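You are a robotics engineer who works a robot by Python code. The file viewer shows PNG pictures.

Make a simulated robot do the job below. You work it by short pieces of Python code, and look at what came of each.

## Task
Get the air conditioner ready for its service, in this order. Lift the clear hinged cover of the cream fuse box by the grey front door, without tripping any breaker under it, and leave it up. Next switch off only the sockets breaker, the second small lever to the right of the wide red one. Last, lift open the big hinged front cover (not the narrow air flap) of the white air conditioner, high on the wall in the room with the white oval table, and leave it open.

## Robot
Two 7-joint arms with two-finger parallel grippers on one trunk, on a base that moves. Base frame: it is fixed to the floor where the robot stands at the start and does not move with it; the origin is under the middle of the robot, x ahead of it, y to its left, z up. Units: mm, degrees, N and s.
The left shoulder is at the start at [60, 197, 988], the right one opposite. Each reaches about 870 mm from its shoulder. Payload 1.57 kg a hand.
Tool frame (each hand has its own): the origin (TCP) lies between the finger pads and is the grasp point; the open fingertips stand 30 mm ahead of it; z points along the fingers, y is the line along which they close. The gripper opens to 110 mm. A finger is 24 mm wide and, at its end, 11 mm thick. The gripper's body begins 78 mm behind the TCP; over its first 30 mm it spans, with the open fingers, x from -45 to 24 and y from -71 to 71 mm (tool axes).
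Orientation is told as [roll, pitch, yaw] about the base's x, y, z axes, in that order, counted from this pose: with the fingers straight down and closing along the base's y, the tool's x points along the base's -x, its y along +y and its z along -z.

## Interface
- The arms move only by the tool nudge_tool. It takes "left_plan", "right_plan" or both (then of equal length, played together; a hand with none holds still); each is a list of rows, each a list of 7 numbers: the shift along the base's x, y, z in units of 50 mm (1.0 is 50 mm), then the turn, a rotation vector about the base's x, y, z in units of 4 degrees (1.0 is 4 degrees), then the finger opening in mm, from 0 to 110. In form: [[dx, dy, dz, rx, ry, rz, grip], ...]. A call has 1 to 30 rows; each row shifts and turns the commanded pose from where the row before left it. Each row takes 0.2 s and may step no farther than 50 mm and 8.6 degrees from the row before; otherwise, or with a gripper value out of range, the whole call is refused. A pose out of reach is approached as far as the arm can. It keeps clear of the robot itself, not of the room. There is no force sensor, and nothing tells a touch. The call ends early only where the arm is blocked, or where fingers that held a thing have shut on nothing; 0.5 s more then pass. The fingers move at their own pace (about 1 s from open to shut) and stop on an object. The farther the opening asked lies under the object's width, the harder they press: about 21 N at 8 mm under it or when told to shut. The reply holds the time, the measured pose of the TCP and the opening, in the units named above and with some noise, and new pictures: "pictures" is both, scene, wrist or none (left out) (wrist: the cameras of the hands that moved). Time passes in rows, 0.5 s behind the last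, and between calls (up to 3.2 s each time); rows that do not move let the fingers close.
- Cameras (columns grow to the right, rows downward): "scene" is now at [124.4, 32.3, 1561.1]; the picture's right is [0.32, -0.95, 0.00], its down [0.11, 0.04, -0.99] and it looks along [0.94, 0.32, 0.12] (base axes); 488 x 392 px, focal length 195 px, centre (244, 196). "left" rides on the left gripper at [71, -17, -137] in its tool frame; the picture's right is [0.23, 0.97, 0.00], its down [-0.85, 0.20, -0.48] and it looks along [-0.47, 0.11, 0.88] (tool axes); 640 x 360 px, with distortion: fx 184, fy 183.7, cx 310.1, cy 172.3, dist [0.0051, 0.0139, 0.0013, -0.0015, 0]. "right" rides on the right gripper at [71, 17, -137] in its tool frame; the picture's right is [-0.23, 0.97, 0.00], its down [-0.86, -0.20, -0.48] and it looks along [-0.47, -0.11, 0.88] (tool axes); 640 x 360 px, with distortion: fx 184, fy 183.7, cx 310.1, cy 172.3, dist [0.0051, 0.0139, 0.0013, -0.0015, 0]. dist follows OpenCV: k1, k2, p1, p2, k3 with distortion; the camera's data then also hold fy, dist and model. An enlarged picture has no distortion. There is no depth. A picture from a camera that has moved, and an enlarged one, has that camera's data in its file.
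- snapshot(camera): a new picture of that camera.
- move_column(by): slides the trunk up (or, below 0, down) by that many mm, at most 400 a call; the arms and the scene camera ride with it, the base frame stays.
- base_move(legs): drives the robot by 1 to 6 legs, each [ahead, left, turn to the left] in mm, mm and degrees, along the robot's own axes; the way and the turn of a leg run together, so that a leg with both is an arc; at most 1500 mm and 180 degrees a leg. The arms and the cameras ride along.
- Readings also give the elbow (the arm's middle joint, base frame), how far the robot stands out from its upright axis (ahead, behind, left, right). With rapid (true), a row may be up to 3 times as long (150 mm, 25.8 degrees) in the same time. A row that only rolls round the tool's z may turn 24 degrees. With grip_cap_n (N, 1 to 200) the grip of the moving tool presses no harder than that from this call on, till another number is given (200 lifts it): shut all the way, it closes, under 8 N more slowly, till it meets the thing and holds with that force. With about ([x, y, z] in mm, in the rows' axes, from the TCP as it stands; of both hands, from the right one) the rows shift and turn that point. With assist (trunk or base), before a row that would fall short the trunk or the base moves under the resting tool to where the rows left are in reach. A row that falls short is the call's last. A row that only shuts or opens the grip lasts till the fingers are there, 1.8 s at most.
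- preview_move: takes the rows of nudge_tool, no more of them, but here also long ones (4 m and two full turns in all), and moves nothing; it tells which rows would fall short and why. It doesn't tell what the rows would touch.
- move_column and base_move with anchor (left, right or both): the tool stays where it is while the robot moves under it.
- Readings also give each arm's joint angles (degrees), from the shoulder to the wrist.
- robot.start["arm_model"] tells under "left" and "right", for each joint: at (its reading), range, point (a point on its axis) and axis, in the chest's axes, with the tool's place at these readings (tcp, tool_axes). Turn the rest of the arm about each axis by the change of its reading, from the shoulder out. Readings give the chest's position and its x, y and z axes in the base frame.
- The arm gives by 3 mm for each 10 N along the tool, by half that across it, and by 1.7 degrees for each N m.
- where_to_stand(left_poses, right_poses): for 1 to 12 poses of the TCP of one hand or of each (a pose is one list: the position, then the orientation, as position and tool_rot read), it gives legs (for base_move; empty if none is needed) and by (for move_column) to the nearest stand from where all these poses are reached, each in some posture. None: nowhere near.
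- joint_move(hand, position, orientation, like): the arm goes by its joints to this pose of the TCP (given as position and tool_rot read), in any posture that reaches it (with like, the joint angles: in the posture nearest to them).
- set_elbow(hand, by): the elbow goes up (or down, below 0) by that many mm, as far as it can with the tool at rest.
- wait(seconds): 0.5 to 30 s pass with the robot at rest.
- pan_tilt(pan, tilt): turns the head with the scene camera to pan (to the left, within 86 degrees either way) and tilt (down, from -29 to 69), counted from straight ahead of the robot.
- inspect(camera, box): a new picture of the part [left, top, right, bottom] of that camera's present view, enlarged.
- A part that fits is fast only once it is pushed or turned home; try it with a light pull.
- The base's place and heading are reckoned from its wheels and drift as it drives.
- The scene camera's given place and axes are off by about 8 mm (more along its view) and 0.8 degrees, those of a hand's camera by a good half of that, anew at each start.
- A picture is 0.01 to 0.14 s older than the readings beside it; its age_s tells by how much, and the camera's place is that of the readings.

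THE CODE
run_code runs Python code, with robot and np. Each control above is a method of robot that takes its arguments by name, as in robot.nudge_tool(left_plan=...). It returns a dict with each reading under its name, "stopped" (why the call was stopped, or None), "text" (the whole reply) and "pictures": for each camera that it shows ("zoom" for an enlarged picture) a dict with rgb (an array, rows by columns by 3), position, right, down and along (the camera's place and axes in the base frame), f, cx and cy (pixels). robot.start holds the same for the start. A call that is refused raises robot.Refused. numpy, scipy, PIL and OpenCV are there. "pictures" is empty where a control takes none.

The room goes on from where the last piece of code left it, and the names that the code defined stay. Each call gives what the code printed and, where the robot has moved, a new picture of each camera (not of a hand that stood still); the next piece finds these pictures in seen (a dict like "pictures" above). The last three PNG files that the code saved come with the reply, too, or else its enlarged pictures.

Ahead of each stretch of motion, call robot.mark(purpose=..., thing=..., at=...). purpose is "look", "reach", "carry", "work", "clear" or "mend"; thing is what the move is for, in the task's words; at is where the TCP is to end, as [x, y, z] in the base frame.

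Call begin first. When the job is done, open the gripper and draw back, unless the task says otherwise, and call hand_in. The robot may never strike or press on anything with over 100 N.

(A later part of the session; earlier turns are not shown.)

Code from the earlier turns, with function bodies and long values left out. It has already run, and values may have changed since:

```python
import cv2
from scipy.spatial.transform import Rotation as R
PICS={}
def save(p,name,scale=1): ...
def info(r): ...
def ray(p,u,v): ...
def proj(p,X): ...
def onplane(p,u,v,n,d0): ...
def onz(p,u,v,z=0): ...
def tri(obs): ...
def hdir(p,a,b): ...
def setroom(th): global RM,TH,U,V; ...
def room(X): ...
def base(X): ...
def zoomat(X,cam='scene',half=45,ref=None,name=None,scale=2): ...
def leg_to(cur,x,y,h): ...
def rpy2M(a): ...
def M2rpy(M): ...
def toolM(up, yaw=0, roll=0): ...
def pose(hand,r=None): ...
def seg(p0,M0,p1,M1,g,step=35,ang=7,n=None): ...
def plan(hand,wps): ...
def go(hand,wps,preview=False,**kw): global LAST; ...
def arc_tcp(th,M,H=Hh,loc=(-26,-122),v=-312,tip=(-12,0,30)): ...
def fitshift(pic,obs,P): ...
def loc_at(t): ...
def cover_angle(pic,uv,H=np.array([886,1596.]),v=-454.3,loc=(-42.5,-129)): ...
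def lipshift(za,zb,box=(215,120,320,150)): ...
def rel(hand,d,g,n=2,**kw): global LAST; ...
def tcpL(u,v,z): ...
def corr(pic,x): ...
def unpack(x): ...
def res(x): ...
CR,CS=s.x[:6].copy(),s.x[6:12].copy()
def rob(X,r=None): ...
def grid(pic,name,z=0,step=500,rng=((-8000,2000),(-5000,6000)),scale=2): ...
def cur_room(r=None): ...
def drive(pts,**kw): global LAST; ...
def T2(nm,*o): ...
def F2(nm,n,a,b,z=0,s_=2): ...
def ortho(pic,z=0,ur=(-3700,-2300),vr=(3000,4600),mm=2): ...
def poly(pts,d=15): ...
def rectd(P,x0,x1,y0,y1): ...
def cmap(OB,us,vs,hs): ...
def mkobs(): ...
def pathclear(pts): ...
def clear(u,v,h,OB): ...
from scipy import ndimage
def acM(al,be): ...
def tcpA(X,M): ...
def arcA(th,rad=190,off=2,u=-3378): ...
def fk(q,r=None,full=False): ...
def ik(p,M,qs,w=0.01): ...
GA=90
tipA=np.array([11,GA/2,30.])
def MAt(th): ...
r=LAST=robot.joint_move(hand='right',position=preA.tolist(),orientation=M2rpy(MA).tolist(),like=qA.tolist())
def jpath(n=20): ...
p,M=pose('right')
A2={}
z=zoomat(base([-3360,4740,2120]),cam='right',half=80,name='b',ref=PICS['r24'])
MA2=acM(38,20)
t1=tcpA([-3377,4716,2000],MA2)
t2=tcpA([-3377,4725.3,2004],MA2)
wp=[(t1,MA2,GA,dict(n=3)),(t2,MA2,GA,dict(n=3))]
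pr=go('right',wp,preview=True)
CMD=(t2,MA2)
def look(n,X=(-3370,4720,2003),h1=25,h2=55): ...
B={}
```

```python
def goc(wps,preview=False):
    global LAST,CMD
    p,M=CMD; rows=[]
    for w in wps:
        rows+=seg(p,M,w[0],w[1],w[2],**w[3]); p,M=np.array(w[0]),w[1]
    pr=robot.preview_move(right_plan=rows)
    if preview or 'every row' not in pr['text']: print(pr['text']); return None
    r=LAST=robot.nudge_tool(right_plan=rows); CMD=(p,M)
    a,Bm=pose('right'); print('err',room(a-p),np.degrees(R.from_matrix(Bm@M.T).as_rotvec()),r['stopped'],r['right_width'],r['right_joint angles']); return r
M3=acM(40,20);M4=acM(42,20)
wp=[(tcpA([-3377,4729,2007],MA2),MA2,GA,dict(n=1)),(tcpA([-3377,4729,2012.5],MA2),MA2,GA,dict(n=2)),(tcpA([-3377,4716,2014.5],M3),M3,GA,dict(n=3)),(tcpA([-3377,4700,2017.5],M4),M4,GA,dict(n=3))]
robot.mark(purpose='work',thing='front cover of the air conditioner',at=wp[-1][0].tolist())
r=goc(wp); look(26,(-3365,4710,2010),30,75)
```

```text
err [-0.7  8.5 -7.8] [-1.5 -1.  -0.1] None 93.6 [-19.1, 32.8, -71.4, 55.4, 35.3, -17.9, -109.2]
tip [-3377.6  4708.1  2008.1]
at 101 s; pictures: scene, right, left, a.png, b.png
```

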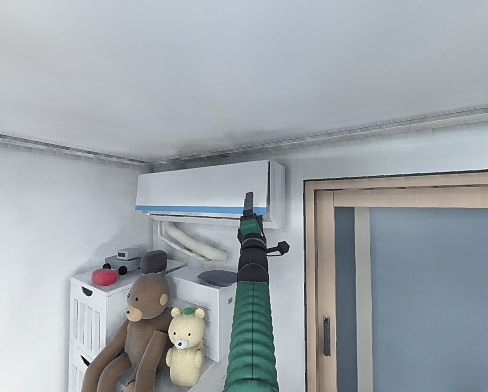

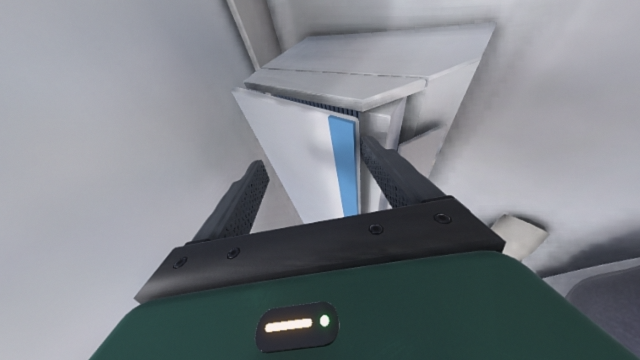

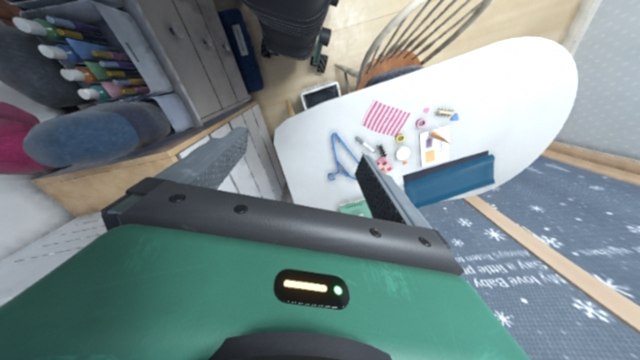

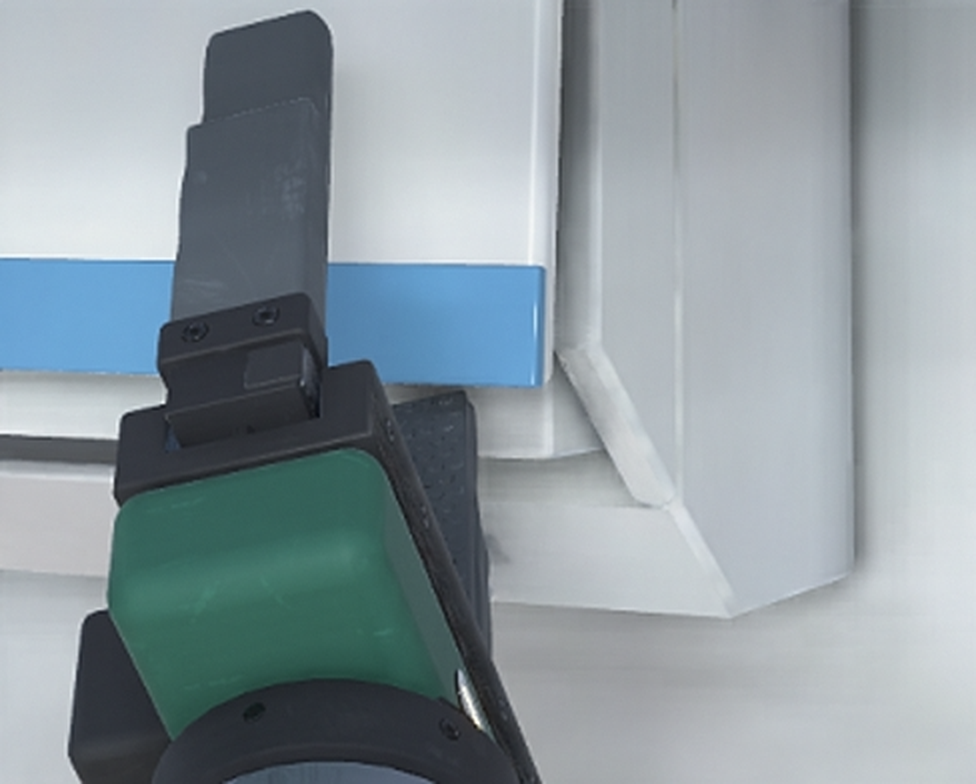

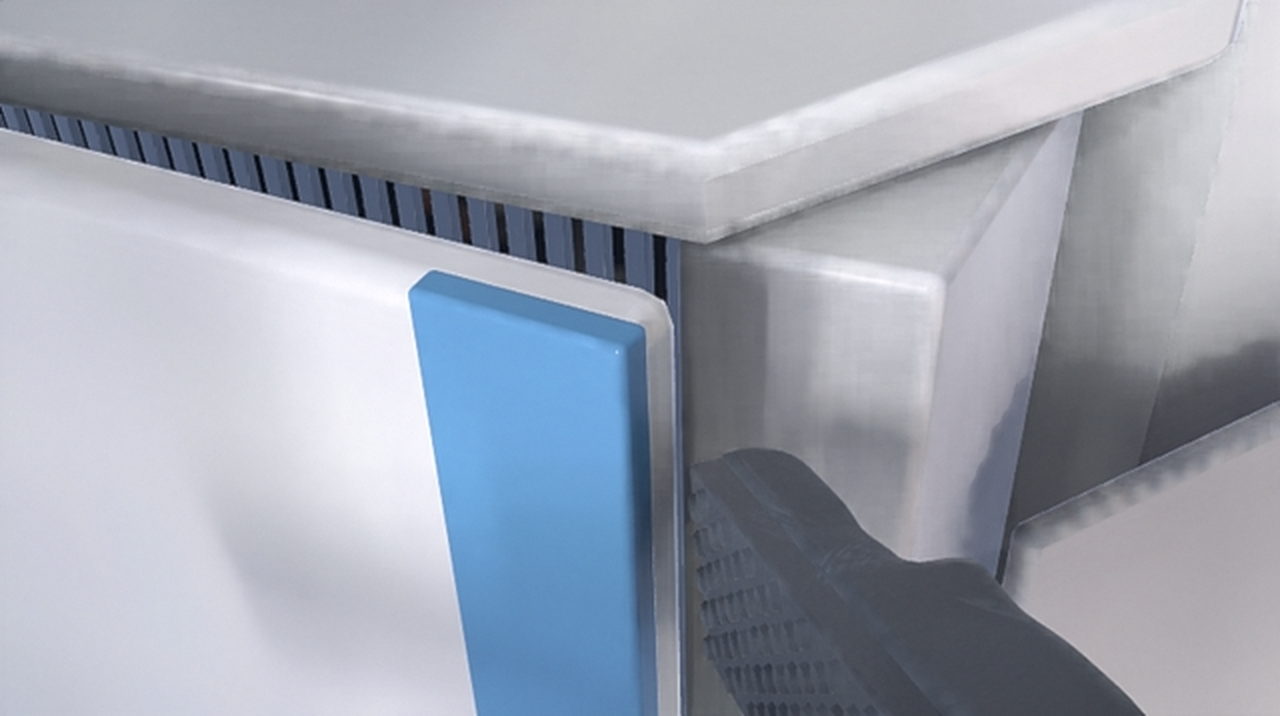

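```python
B2={}
for nm,a,b in [('blueTR',(541,266),(411,293)),('blueBR',(539,386),(625,354)),('panelBackBR',(553,376),(664,296)),('stripBR',(551,458),(942,282)),('cheekF',(601,346),(705,155)),('padR',(465,391),(691,466)),('flapRT',(0,0),(1015,525))][:-1]:
    B2[nm]=T2(nm,('z26k',*a),('rz26k',*b))
for k in B2: print(k,B2[k]-B[k])
info(LAST)
PICS['z26t']=corr(zoomat(base([-3380,4740,2090]),half=55,name='a',ref=PICS['s26']),CS)
PICS['rz26t']=corr(zoomat(base([-3360,4730,2110]),cam='right',half=85,name='b',ref=PICS['r26']),CR)
```

```text
blueTR [-3353.1  4698.8  2032.9] [np.float64(0.2), np.float64(0.6)]
blueBR [-3352.9  4696.3  2007.8] [np.float64(0.0), np.float64(0.1)]
panelBackBR [-3354.2  4707.3  2009.3] [np.float64(0.2), np.float64(0.5)]
stripBR [-3364.   4730.   1989.9] [np.float64(1.2), np.float64(2.7)]
cheekF [-3351.5  4727.6  2014.6] [np.float64(0.1), np.float64(0.1)]
padR [-3373.8  4706.   2005.9] [np.float64(1.1), np.float64(2.3)]
blueTR [  0.5 -15.1   1.4]
blueBR [  0.7 -17.1   1.5]
panelBackBR [ -0.2 -15.7   2. ]
stripBR [ 1.6 -2.   0.4]
cheekF [ 0.5 -1.3  0.5]
padR [  0.8 -16.8   3.1]
time_s: 101.5
left_position: [-4838.1, 2061.7, 1504.6]
left_tool_rot: [0.3, 0.2, -179.9]
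left_width: 109.8
left_joint angles: [-1.5, -6.3, 9.4, 113.2, 1.0, 72.9, 10.5]
left_elbow: [-4530.8, 1995.2, 1805.0]
right_position: [-5109.0, 2640.6, 2021.8]
right_tool_rot: [-128.4, 13.0, -137.8]
right_width: 93.6
right_joint angles: [-19.1, 32.8, -71.4, 55.4, 35.3, -17.9, -109.2]
right_elbow: [-4709.5, 2360.5, 1745.8]
right joints allow a turn about the tool's z of: [360.0, -220.0]
trunk travel left (down, up): [-989.0, 1.0]
robot x, y, heading: [-4470.2, 2189.1, -180.1]
stands out: [679.0, 323.0, 295.0, 505.0]
chest position: [-4477.1, 2197.5, 1492.7]
chest axes: [[-1.0, -0.0009, -0.0035], [0.0009, -1.0, 0.0042], [-0.0035, 0.0042, 1.0]]
head pan, tilt: [-34.1, -1.9]
at 101 s; pictures: a.png, b.png
```

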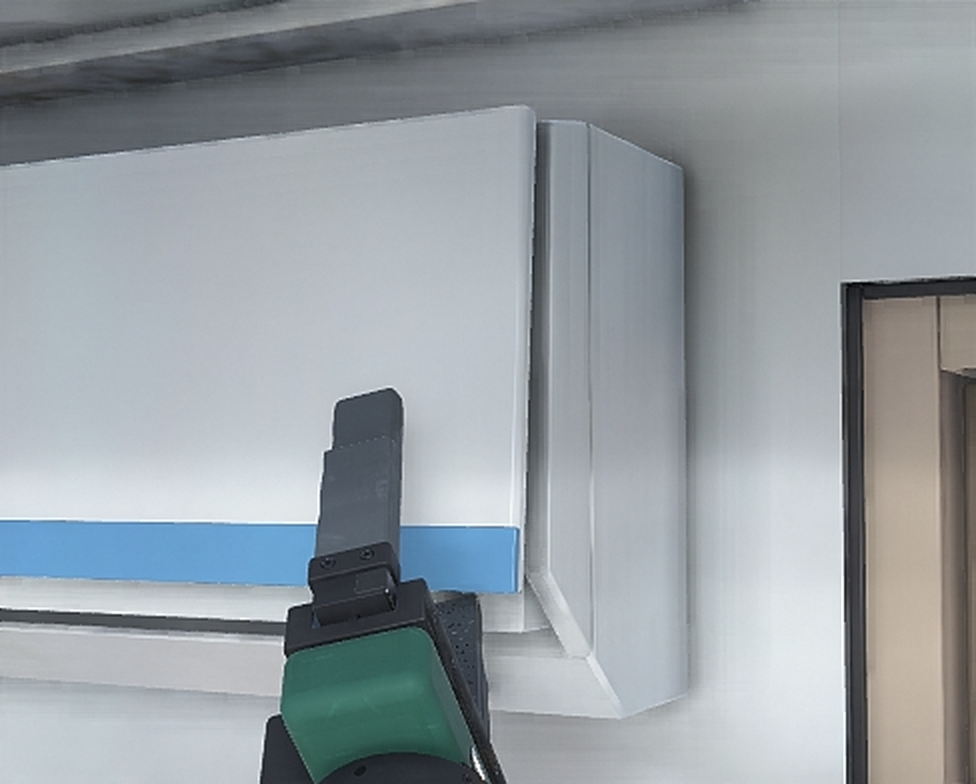

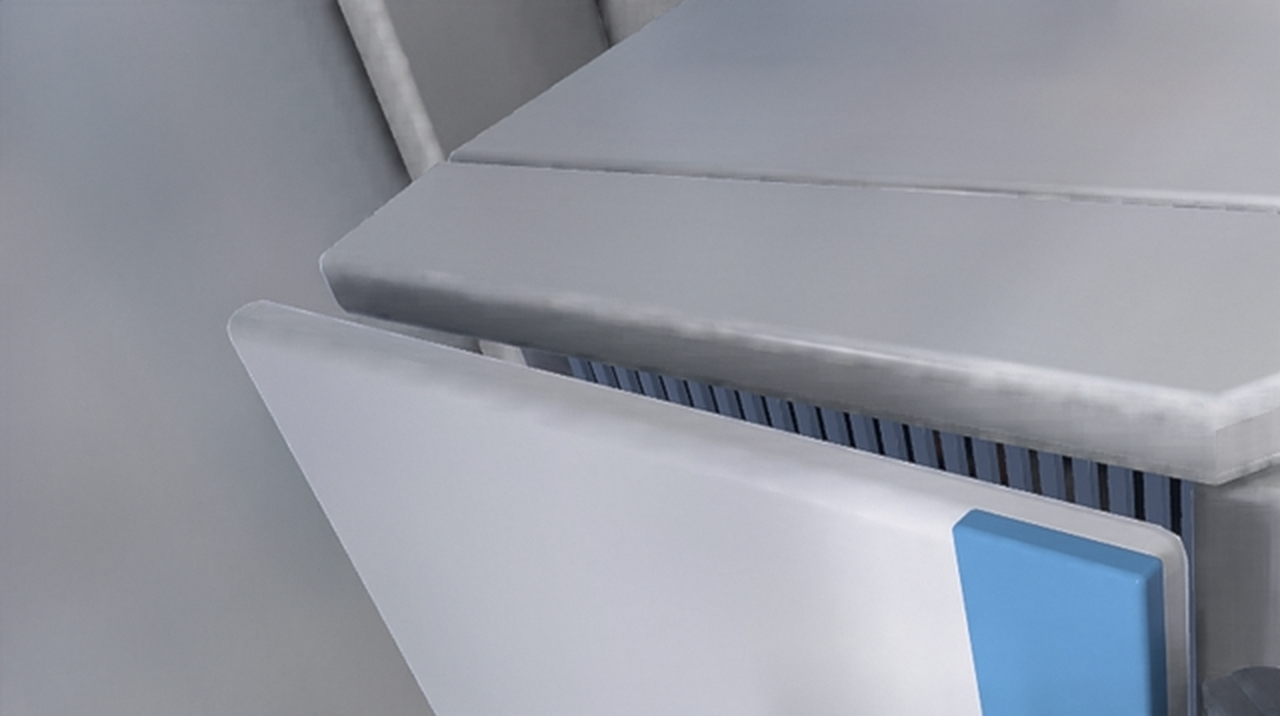

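```python
HA=np.array([4721.5,2202.])
wp=[]
for th,rad,al in [(8.5,188,44.5),(10.5,188.5,47),(12.5,188.5,49.5),(14.5,188.5,52),(17,188.5,54.5),(19.5,188.5,57),(22,188,59)]:
    Mx=acM(al,20); wp.append((tcpA(arcA(th,rad,0,-3377),Mx),Mx,GA,dict(n=1)))
robot.mark(purpose='work',thing='front cover of the air conditioner',at=wp[-1][0].tolist())
r=goc(wp); look(27,(-3365,4660,2030),45,90); print(arcA(22,188,0), LAST['chest axes'])
```

```text
err [-1.   3.3 -6.8] [-1.8 -1.2 -0.5] None 92.3 [-26.6, 31.7, -72.6, 69.3, 23.2, -43.7, -106.4]
tip [-3377.6  4654.5  2018.9]
[-3378, np.float64(4651.073960437809), np.float64(2027.6894353414439)] [[-1.0, -0.0009, -0.0024], [0.0009, -1.0, 0.0028], [-0.0024, 0.0028, 1.0]]
at 103 s; pictures: scene, right, a.png, b.png
```

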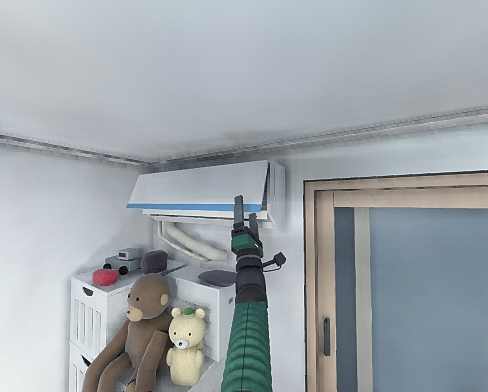

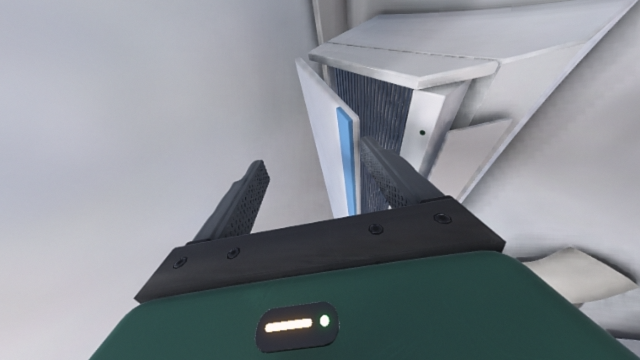

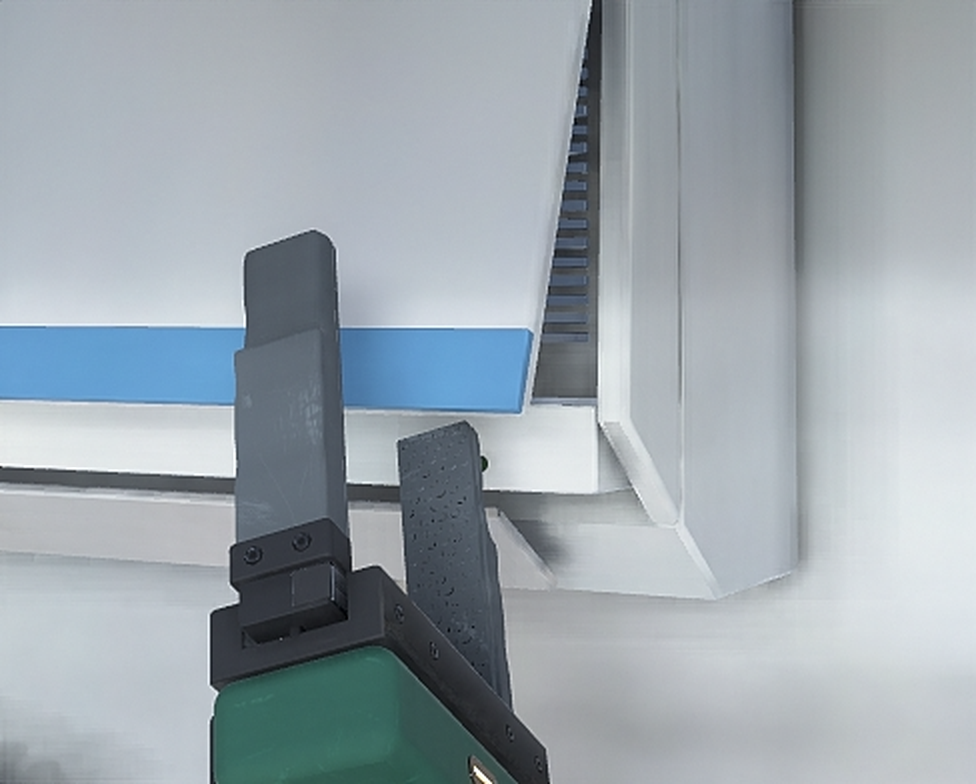

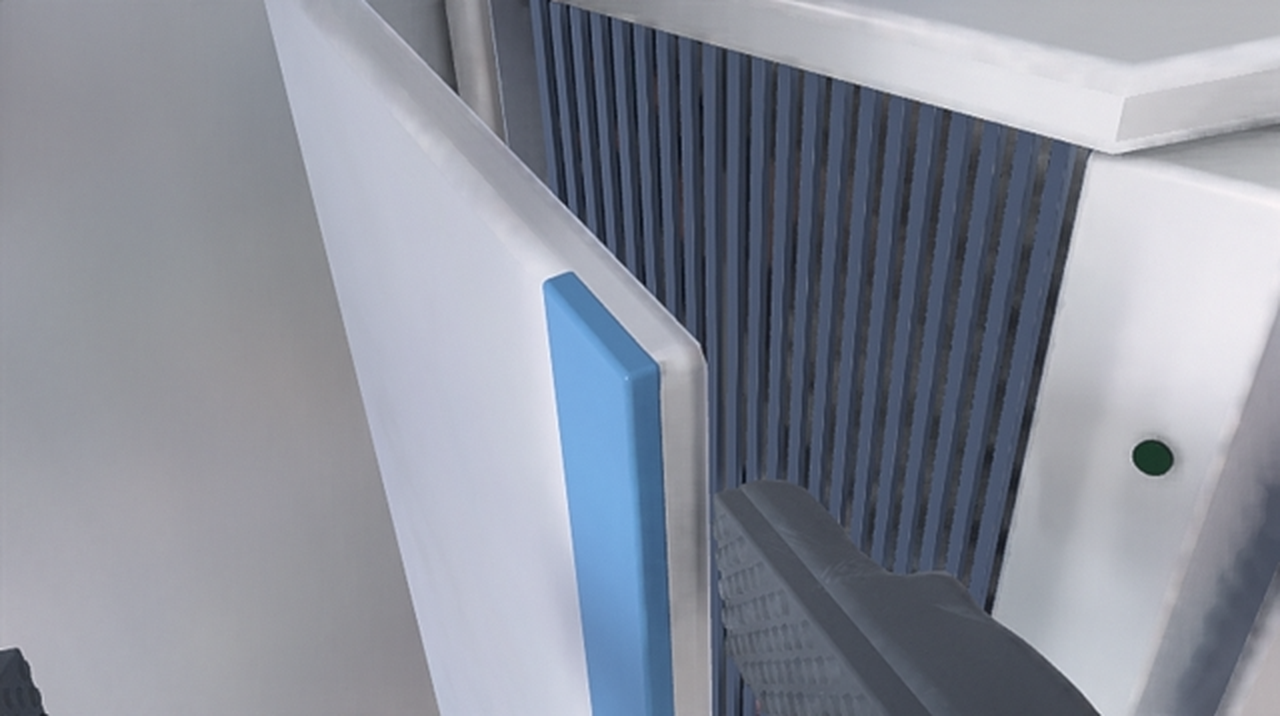

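```python
wp=[]
for th in np.linspace(25,46,8):
    al=59+(th-22)*0.42; Mx=acM(al,21); wp.append((tcpA(arcA(th,min(190.5,188+(th-22)*0.3),0,-3377),Mx),Mx,GA,dict(n=1)))
robot.mark(purpose='work',thing='front cover of the air conditioner',at=wp[-1][0].tolist())
r=goc(wp); look(28,(-3365,4620,2100),65,110); print(arcA(46,190.5,0), LAST['chest axes'])
def polar():
    p,M=pose('right'); t=room(p+M@tipA)[1:]-HA; print('r',np.hypot(*t).round(1),'th',np.degrees(np.arctan2(-t[0],-t[1])).round(1))
polar()
```

```text
err [ 0.2 -2.7 -2.8] [-0.9 -0.6 -0.2] None 89.7 [-34.1, 28.7, -77.1, 71.8, 17.0, -52.0, -108.7]
tip [-3376.7  4582.   2065.9]
[-3378, np.float64(4584.465768035487), np.float64(2069.667580427561)] [[-1.0, -0.0009, -0.0014], [0.0009, -1.0, -0.0005], [-0.0014, -0.0005, 1.0]]
r 194.9 th 45.7
at 106 s; pictures: scene, right, left, a.png, b.png
```

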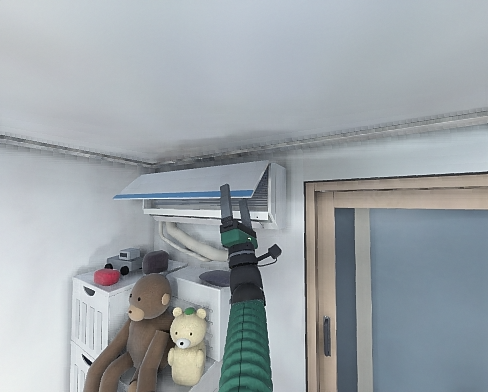

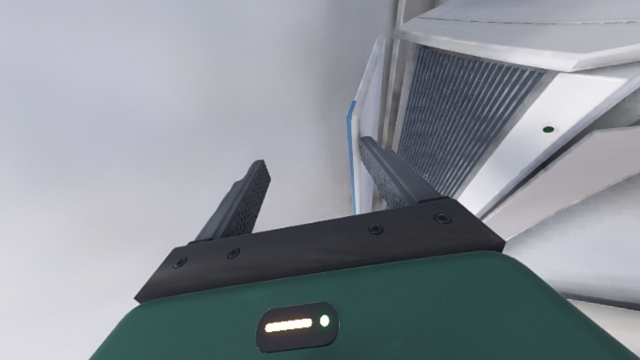

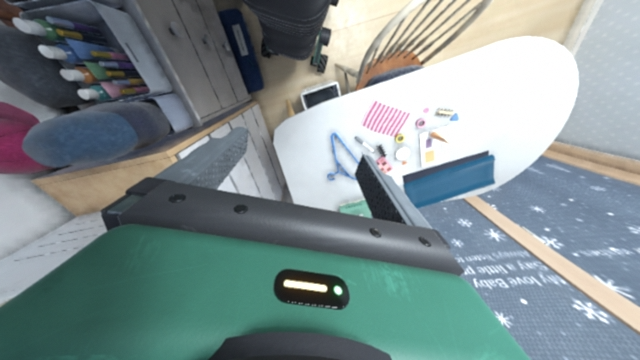

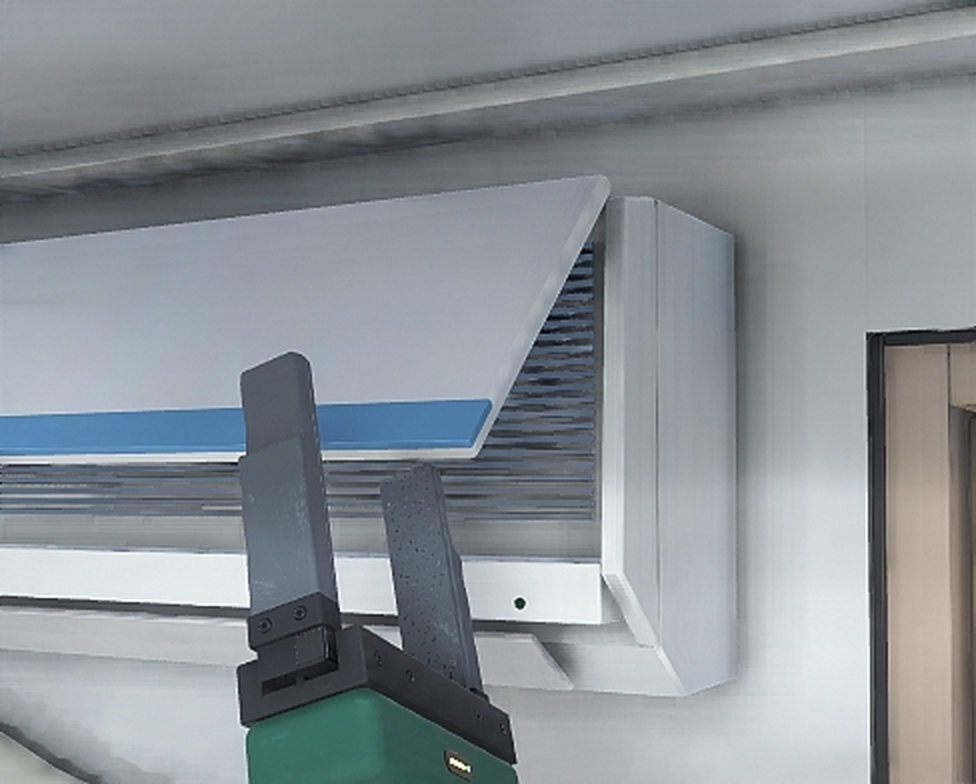

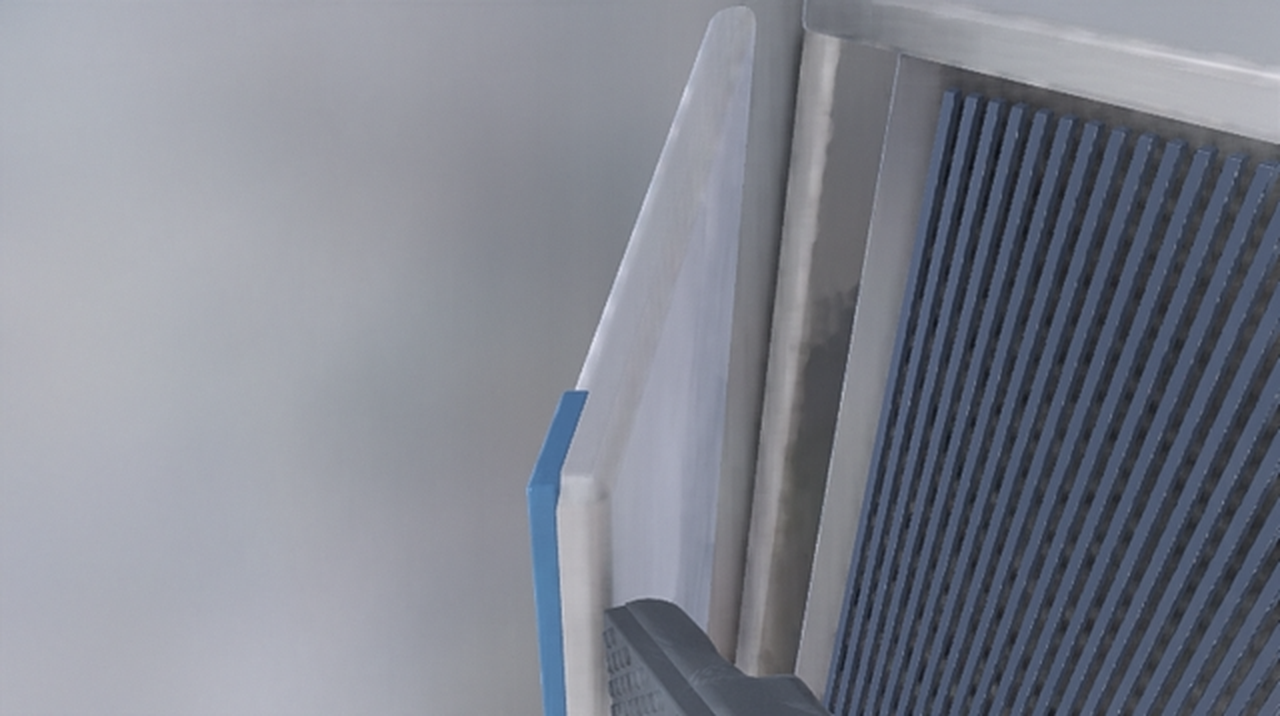

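```python
def ac_angle():
    s=robot.snapshot(camera='scene')['pictures']['scene']
    z=corr(robot.inspect(camera='scene',box=[105,140,205,220])['pictures']['zoom'],CS)
    im=z['rgb'].astype(int); hsv=cv2.cvtColor(z['rgb'],cv2.COLOR_RGB2HSV)
    m=(hsv[...,0]>95)&(hsv[...,0]<112)&(hsv[...,1]>80)&(hsv[...,2]>110)
    lab,n=ndimage.label(m,np.ones((3,3)))
    if n==0: return None
    k=np.argmax(np.bincount(lab.ravel())[1:])+1; ys,xs=np.nonzero(lab==k); out=[]
    for x in np.percentile(xs,[30,50,70,90]).astype(int):
        y=ys[xs==x].mean()+.5; o,d=ray(z,x+.5,y); o=room(o)[1:]-[4720.2,2201.3]; d=room(d)[1:]; d/=np.linalg.norm(d)
        b=o@d; t=-b-np.sqrt(max(0,b*b-o@o+182.5**2)); q=o+t*d; out.append(np.degrees(np.arctan2(-q[0],-q[1]))-2.0)
    return round(float(np.median(out)),1)
a0=ac_angle(); print(a0)
def stepto(th0,th1,n,rad=190.5):
    wp=[]
    for th in np.linspace(th0,th1,n+1)[1:]:
        Mx=acM(69,21+(th-46)*0.1); wp.append((tcpA(arcA(th,rad,0,-3377),Mx),Mx,GA,dict(n=1)))
    return goc(wp)
def polar():
    p,M=pose('right'); t=room(p+M@tipA)[1:]-HA; return np.hypot(*t).round(1),np.degrees(np.arctan2(-t[0],-t[1])).round(1)
assert 42<a0<50
robot.mark(purpose='work',thing='front cover of the air conditioner',at=tcpA(arcA(66,190.5,0,-3377),acM(69,23)).tolist())
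thc=46
for th in (54,58,62,66):
    r=stepto(thc,th,3 if th==54 else 2)
    if r is None: break
    thc=th; a=ac_angle(); pr=polar(); print(th,'cover',a,'tip',pr,LAST['chest axes'][2])
    if a is None or a-a0<th-46-1.3 or r['stopped']: break
look(29,(-3365,4600,2130),70,110)
```

```text
47.0
err [-0.6 -4.9  1.7] [-0.8 -0.4 -0.2] None 89.7 [-36.6, 27.0, -78.3, 69.3, 15.7, -48.0, -110.1]
54 cover 55.6 tip (np.float64(193.9), np.float64(55.0)) [0.0001, -0.0007, 1.0]
err [-1.4 -5.6  1.7] [-0.6 -0.3 -0.2] None 89.7 [-37.5, 25.9, -78.9, 68.1, 14.2, -46.1, -110.2]
58 cover 59.5 tip (np.float64(194.6), np.float64(59.1)) [-0.0005, -0.0012, 1.0]
err [-1.4 -3.6 -0.8] [-0.5 -0.1 -0.2] None 90.0 [-37.7, 25.5, -79.1, 66.2, 14.0, -44.2, -110.5]
62 cover 63.0 tip (np.float64(194.2), np.float64(62.2)) [-0.0005, -0.0013, 1.0]
err [-1.1 -4.4 -0.6] [-0.3 -0.1 -0.2] None 90.0 [-37.9, 25.0, -79.3, 64.2, 13.1, -42.0, -110.4]
66 cover 66.7 tip (np.float64(194.8), np.float64(66.2)) [-0.0009, -0.0008, 1.0]
tip [-3378.   4543.2  2123.5]
at 109 s; pictures: scene, right, a.png, b.png
```

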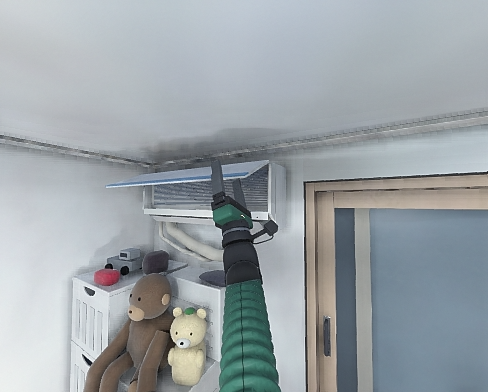

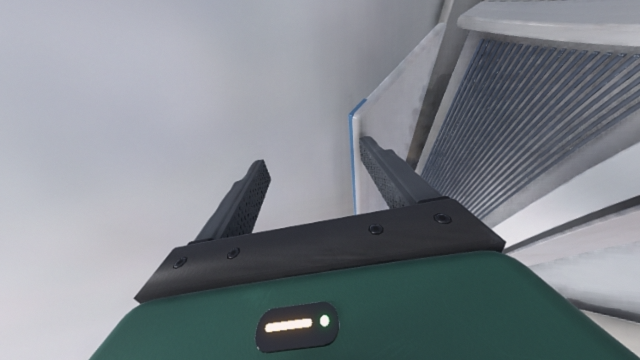

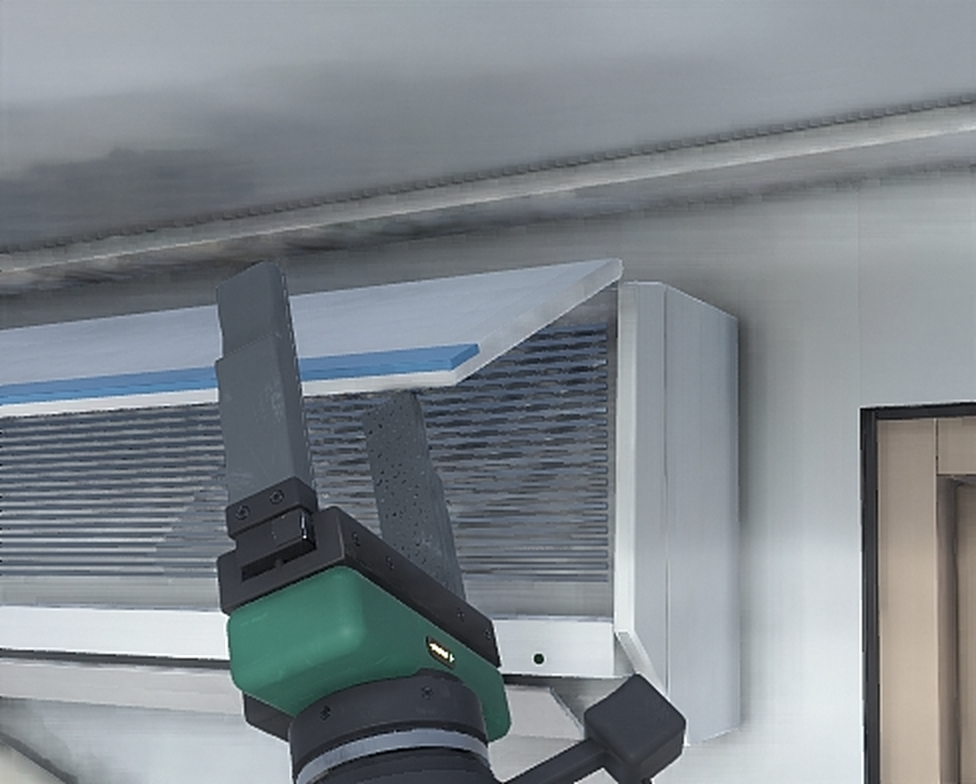

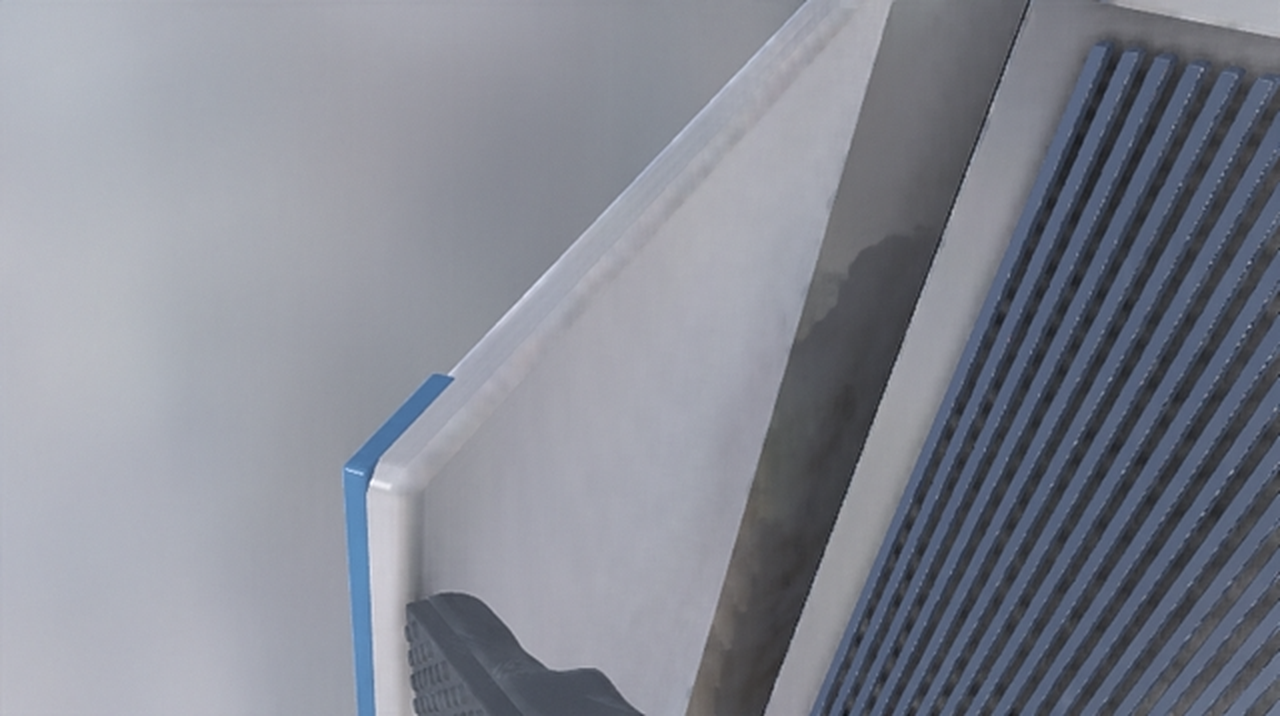

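```python
robot.mark(purpose='work',thing='front cover of the air conditioner',at=tcpA(arcA(78,190.5,0,-3377),acM(69,24)).tolist())
aprev=66.7
for th in (69,72,75,78):
    r=stepto(thc,th,2)
    if r is None: break
    thc=th; a=ac_angle(); pr=polar(); print(th,'cover',a,'tip',pr,LAST['chest axes'][2])
    if a is None or a-aprev<2.1 or pr[1]<th-0.9 or r['stopped']: break
    aprev=a
look(30,(-3365,4600,2130),70,110)
```

```text
err [-1.1 -4.3 -1. ] [-0.5 -0.3 -0.2] None 89.9 [-37.2, 24.9, -79.2, 61.7, 12.7, -39.4, -110.1]
69 cover 69.8 tip (np.float64(195.0), np.float64(69.0)) [-0.0005, -0.0009, 1.0]
err [-0.5 -1.6 -7.9] [-2.  -1.3 -0.5] None 90.6 [-38.7, 24.1, -79.6, 61.3, 13.0, -36.6, -111.1]
72 cover 69.9 tip (np.float64(194.9), np.float64(69.3)) [-0.0004, -0.0007, 1.0]
tip [-3377.2  4539.3  2133. ]
at 110 s; pictures: scene, right, a.png, b.png
```

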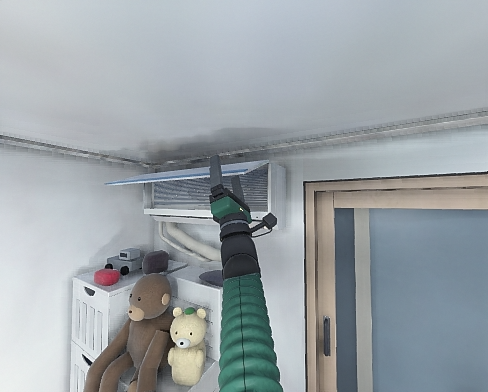

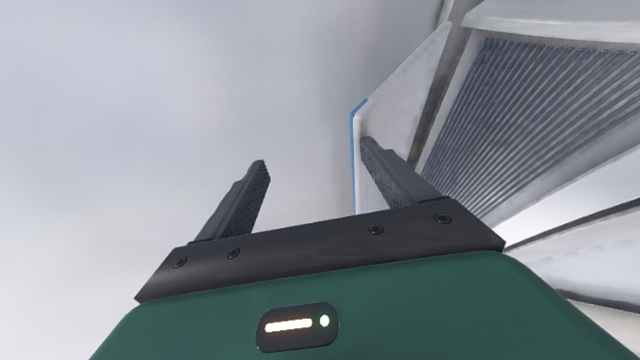

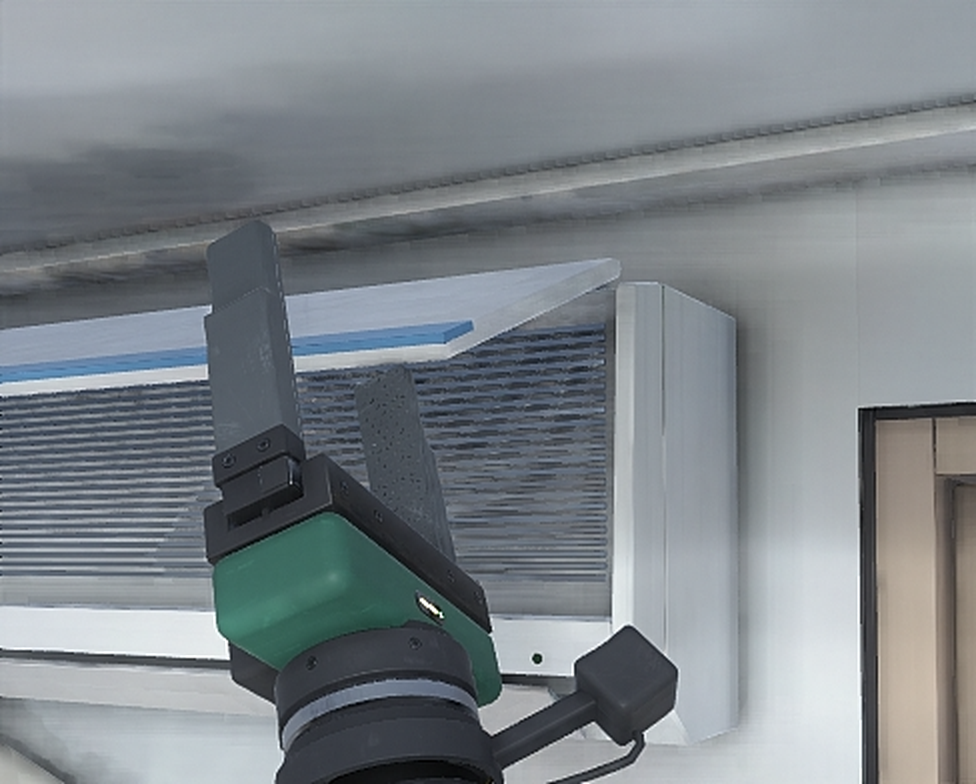

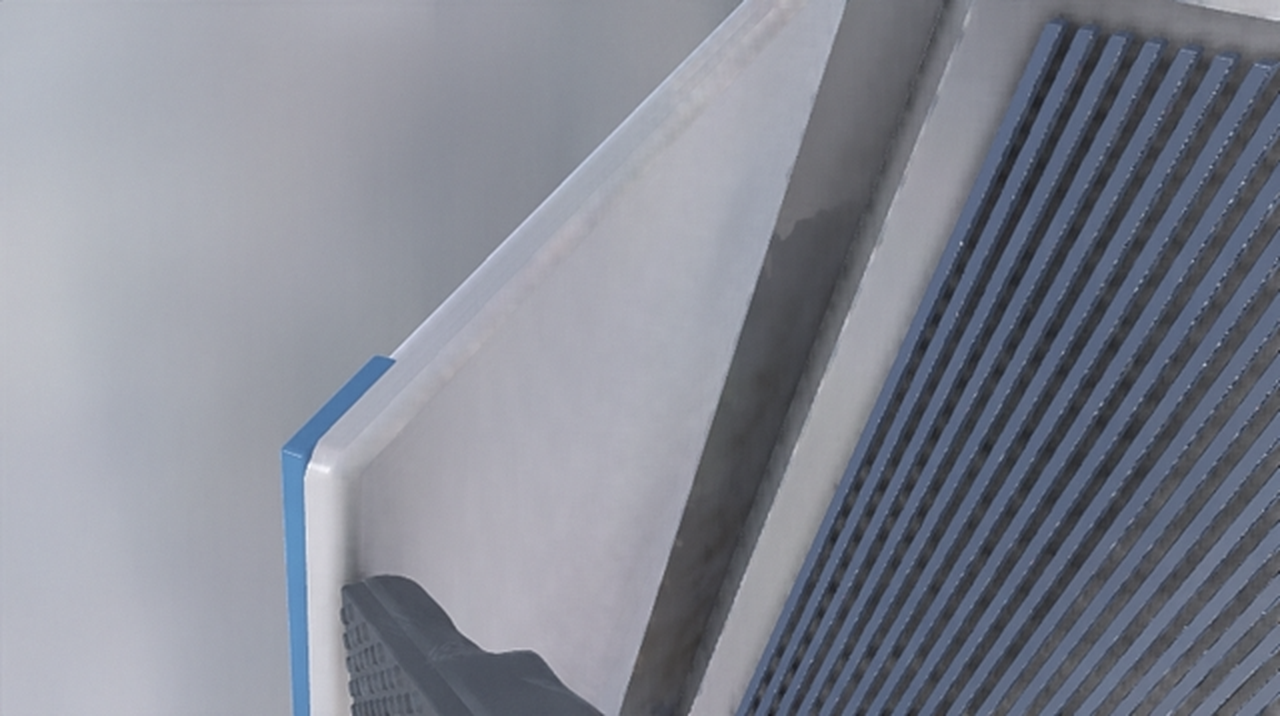

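```python
Mx=CMD[1]
wp=[(tcpA(arcA(69.3,195,0,-3377),Mx),Mx,GA,dict(n=2)),(tcpA(arcA(66.5,195.5,0,-3377),Mx),Mx,GA,dict(n=1)),(tcpA(arcA(62,192,0,-3377),Mx),Mx,GA,dict(n=2))]
robot.mark(purpose='clear',thing='front cover of the air conditioner',at=wp[-1][0].tolist())
r=goc(wp); print(ac_angle(),polar()); look(31,(-3365,4600,2130),70,110)
```

```text
err [-1.7 -0.6  0.3] [ 0.2 -0.1  0. ] None 90.5 [-37.5, 24.9, -79.0, 66.4, 11.1, -44.6, -108.6]
69.9 (np.float64(192.4), np.float64(62.2))
tip [-3378.8  4551.4  2112.3]
at 112 s; pictures: scene, right, a.png, b.png
```

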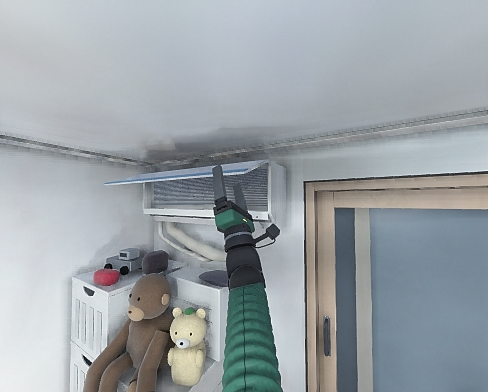

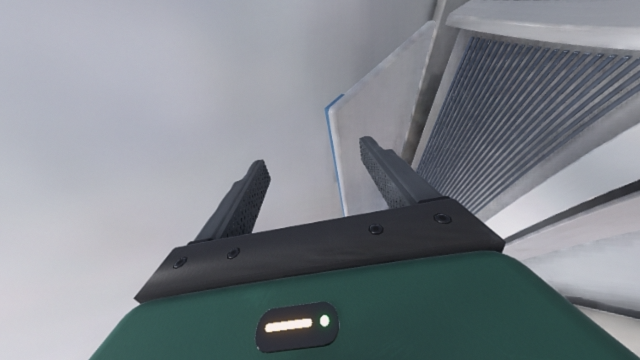

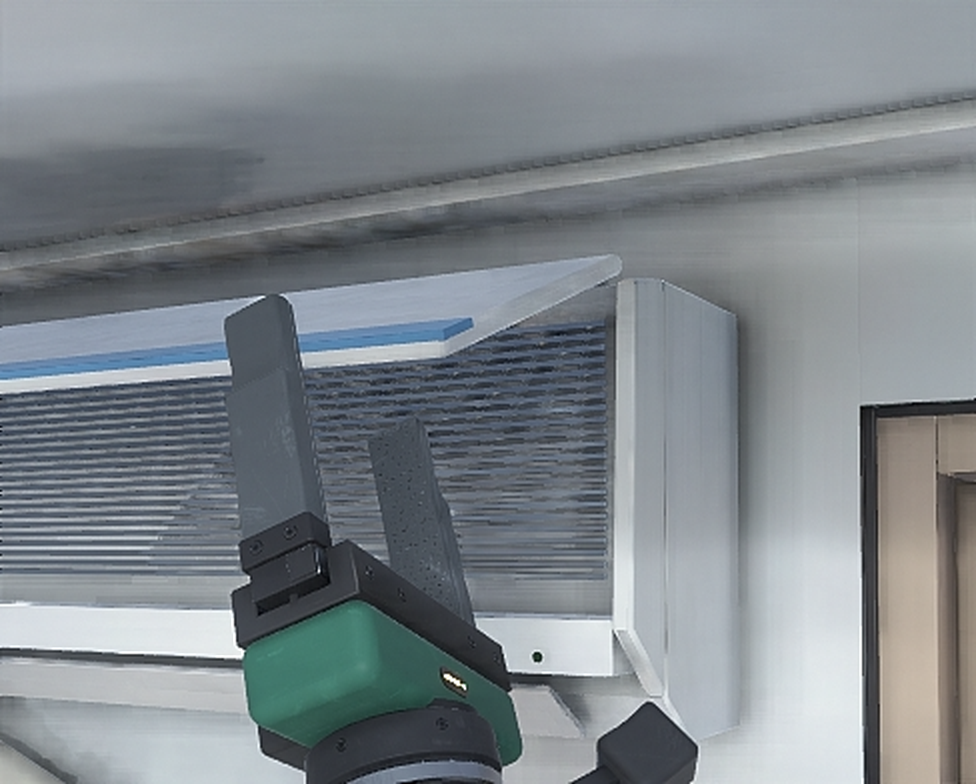

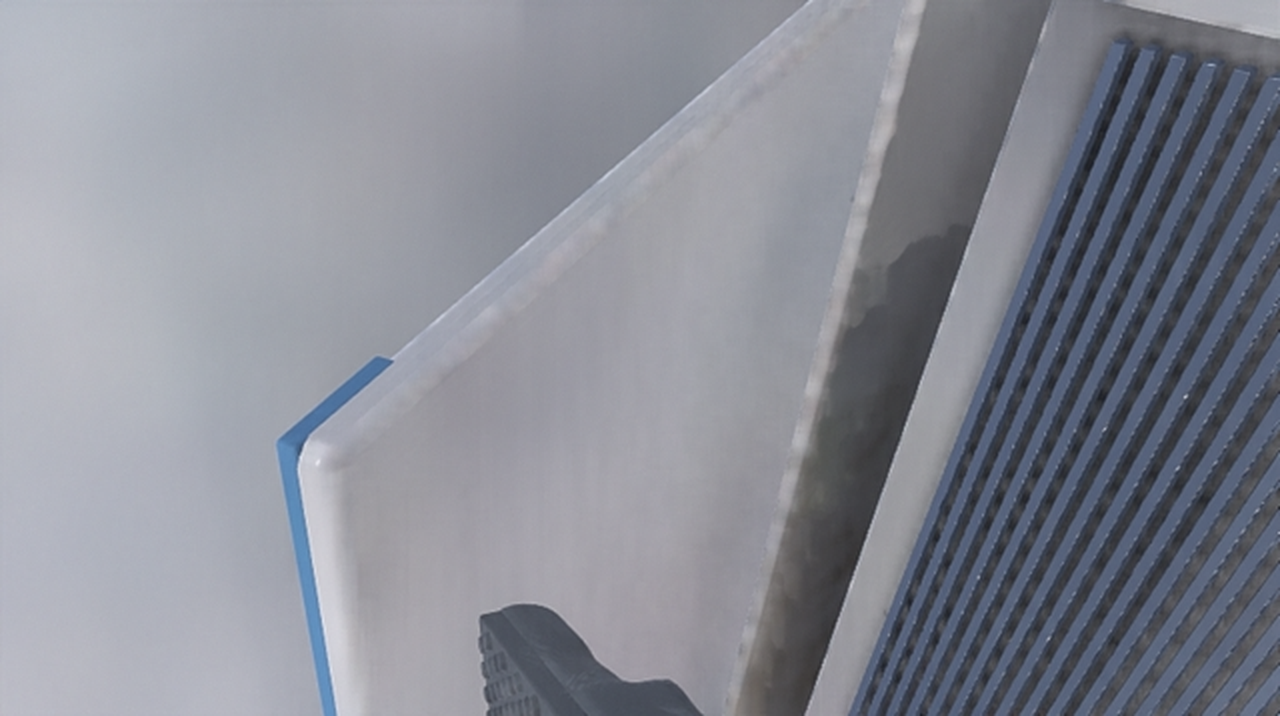

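```python
pe=base([-3345,4435,1890]); Me=acM(36,24)
wp=[(CMD[0]+base([8,-12,-55]),acM(64,23.6),GA,dict(n=2)),(pe,Me,110,dict(n=6))]
robot.mark(purpose='clear',thing='front cover of the air conditioner',at=pe.tolist())
r=goc(wp); print(ac_angle()); info(LAST)
s=robot.snapshot(camera='scene')['pictures']['scene']
z=robot.inspect(camera='scene',box=[90,130,310,260])['pictures']['zoom']; save(z,'a',2)
z=corr(zoomat(base([-3370,4720,2000]),half=30,name='b',ref=s),CS)
print('flap corners, as first seen:',proj(z,base(A2['flapRT']))*2,proj(z,base(A2['flapRB']))*2)
lz=robot.inspect(camera='left',box=[90,0,490,225])['pictures']['zoom']
save(np.hstack([ortho(PICS['lz19']),ortho(lz)]),'c')
```

```text
err [ 0.8 -2.8  3.8] [0.1 0.  0.2] None 109.8 [5.0, -12.1, 12.1, 116.0, 41.3, -60.7, -152.8]
69.9
time_s: 116.7
left_position: [-4837.5, 2056.4, 1505.9]
left_tool_rot: [0.1, 0.0, -180.1]
left_width: 109.8
left_joint angles: [-1.6, -5.8, 9.6, 112.9, 0.9, 72.7, 10.9]
left_elbow: [-4533.8, 2002.1, 1807.8]
right_position: [-4979.1, 2457.0, 1893.8]
right_tool_rot: [-123.7, 13.9, -133.3]
right_width: 109.8
right_joint angles: [5.0, -12.1, 12.1, 116.0, 41.3, -60.7, -152.8]
right_elbow: [-4497.3, 2377.4, 1805.7]
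right joints allow a turn about the tool's z of: [330.0, -20.0]
trunk travel left (down, up): [-989.0, 1.0]
robot x, y, heading: [-4470.2, 2189.2, -180.1]
stands out: [553.0, 323.0, 295.0, 324.0]
chest position: [-4472.9, 2190.4, 1492.2]
chest axes: [[-1.0, -0.0009, -0.0009], [0.0009, -1.0, 0.0001], [-0.0009, 0.0001, 1.0]]
head pan, tilt: [-34.1, -1.9]
flap corners, as first seen: [400.4 449.4] [484.1 569.5]
at 117 s; pictures: scene, right, a.png, b.png, c.png
```

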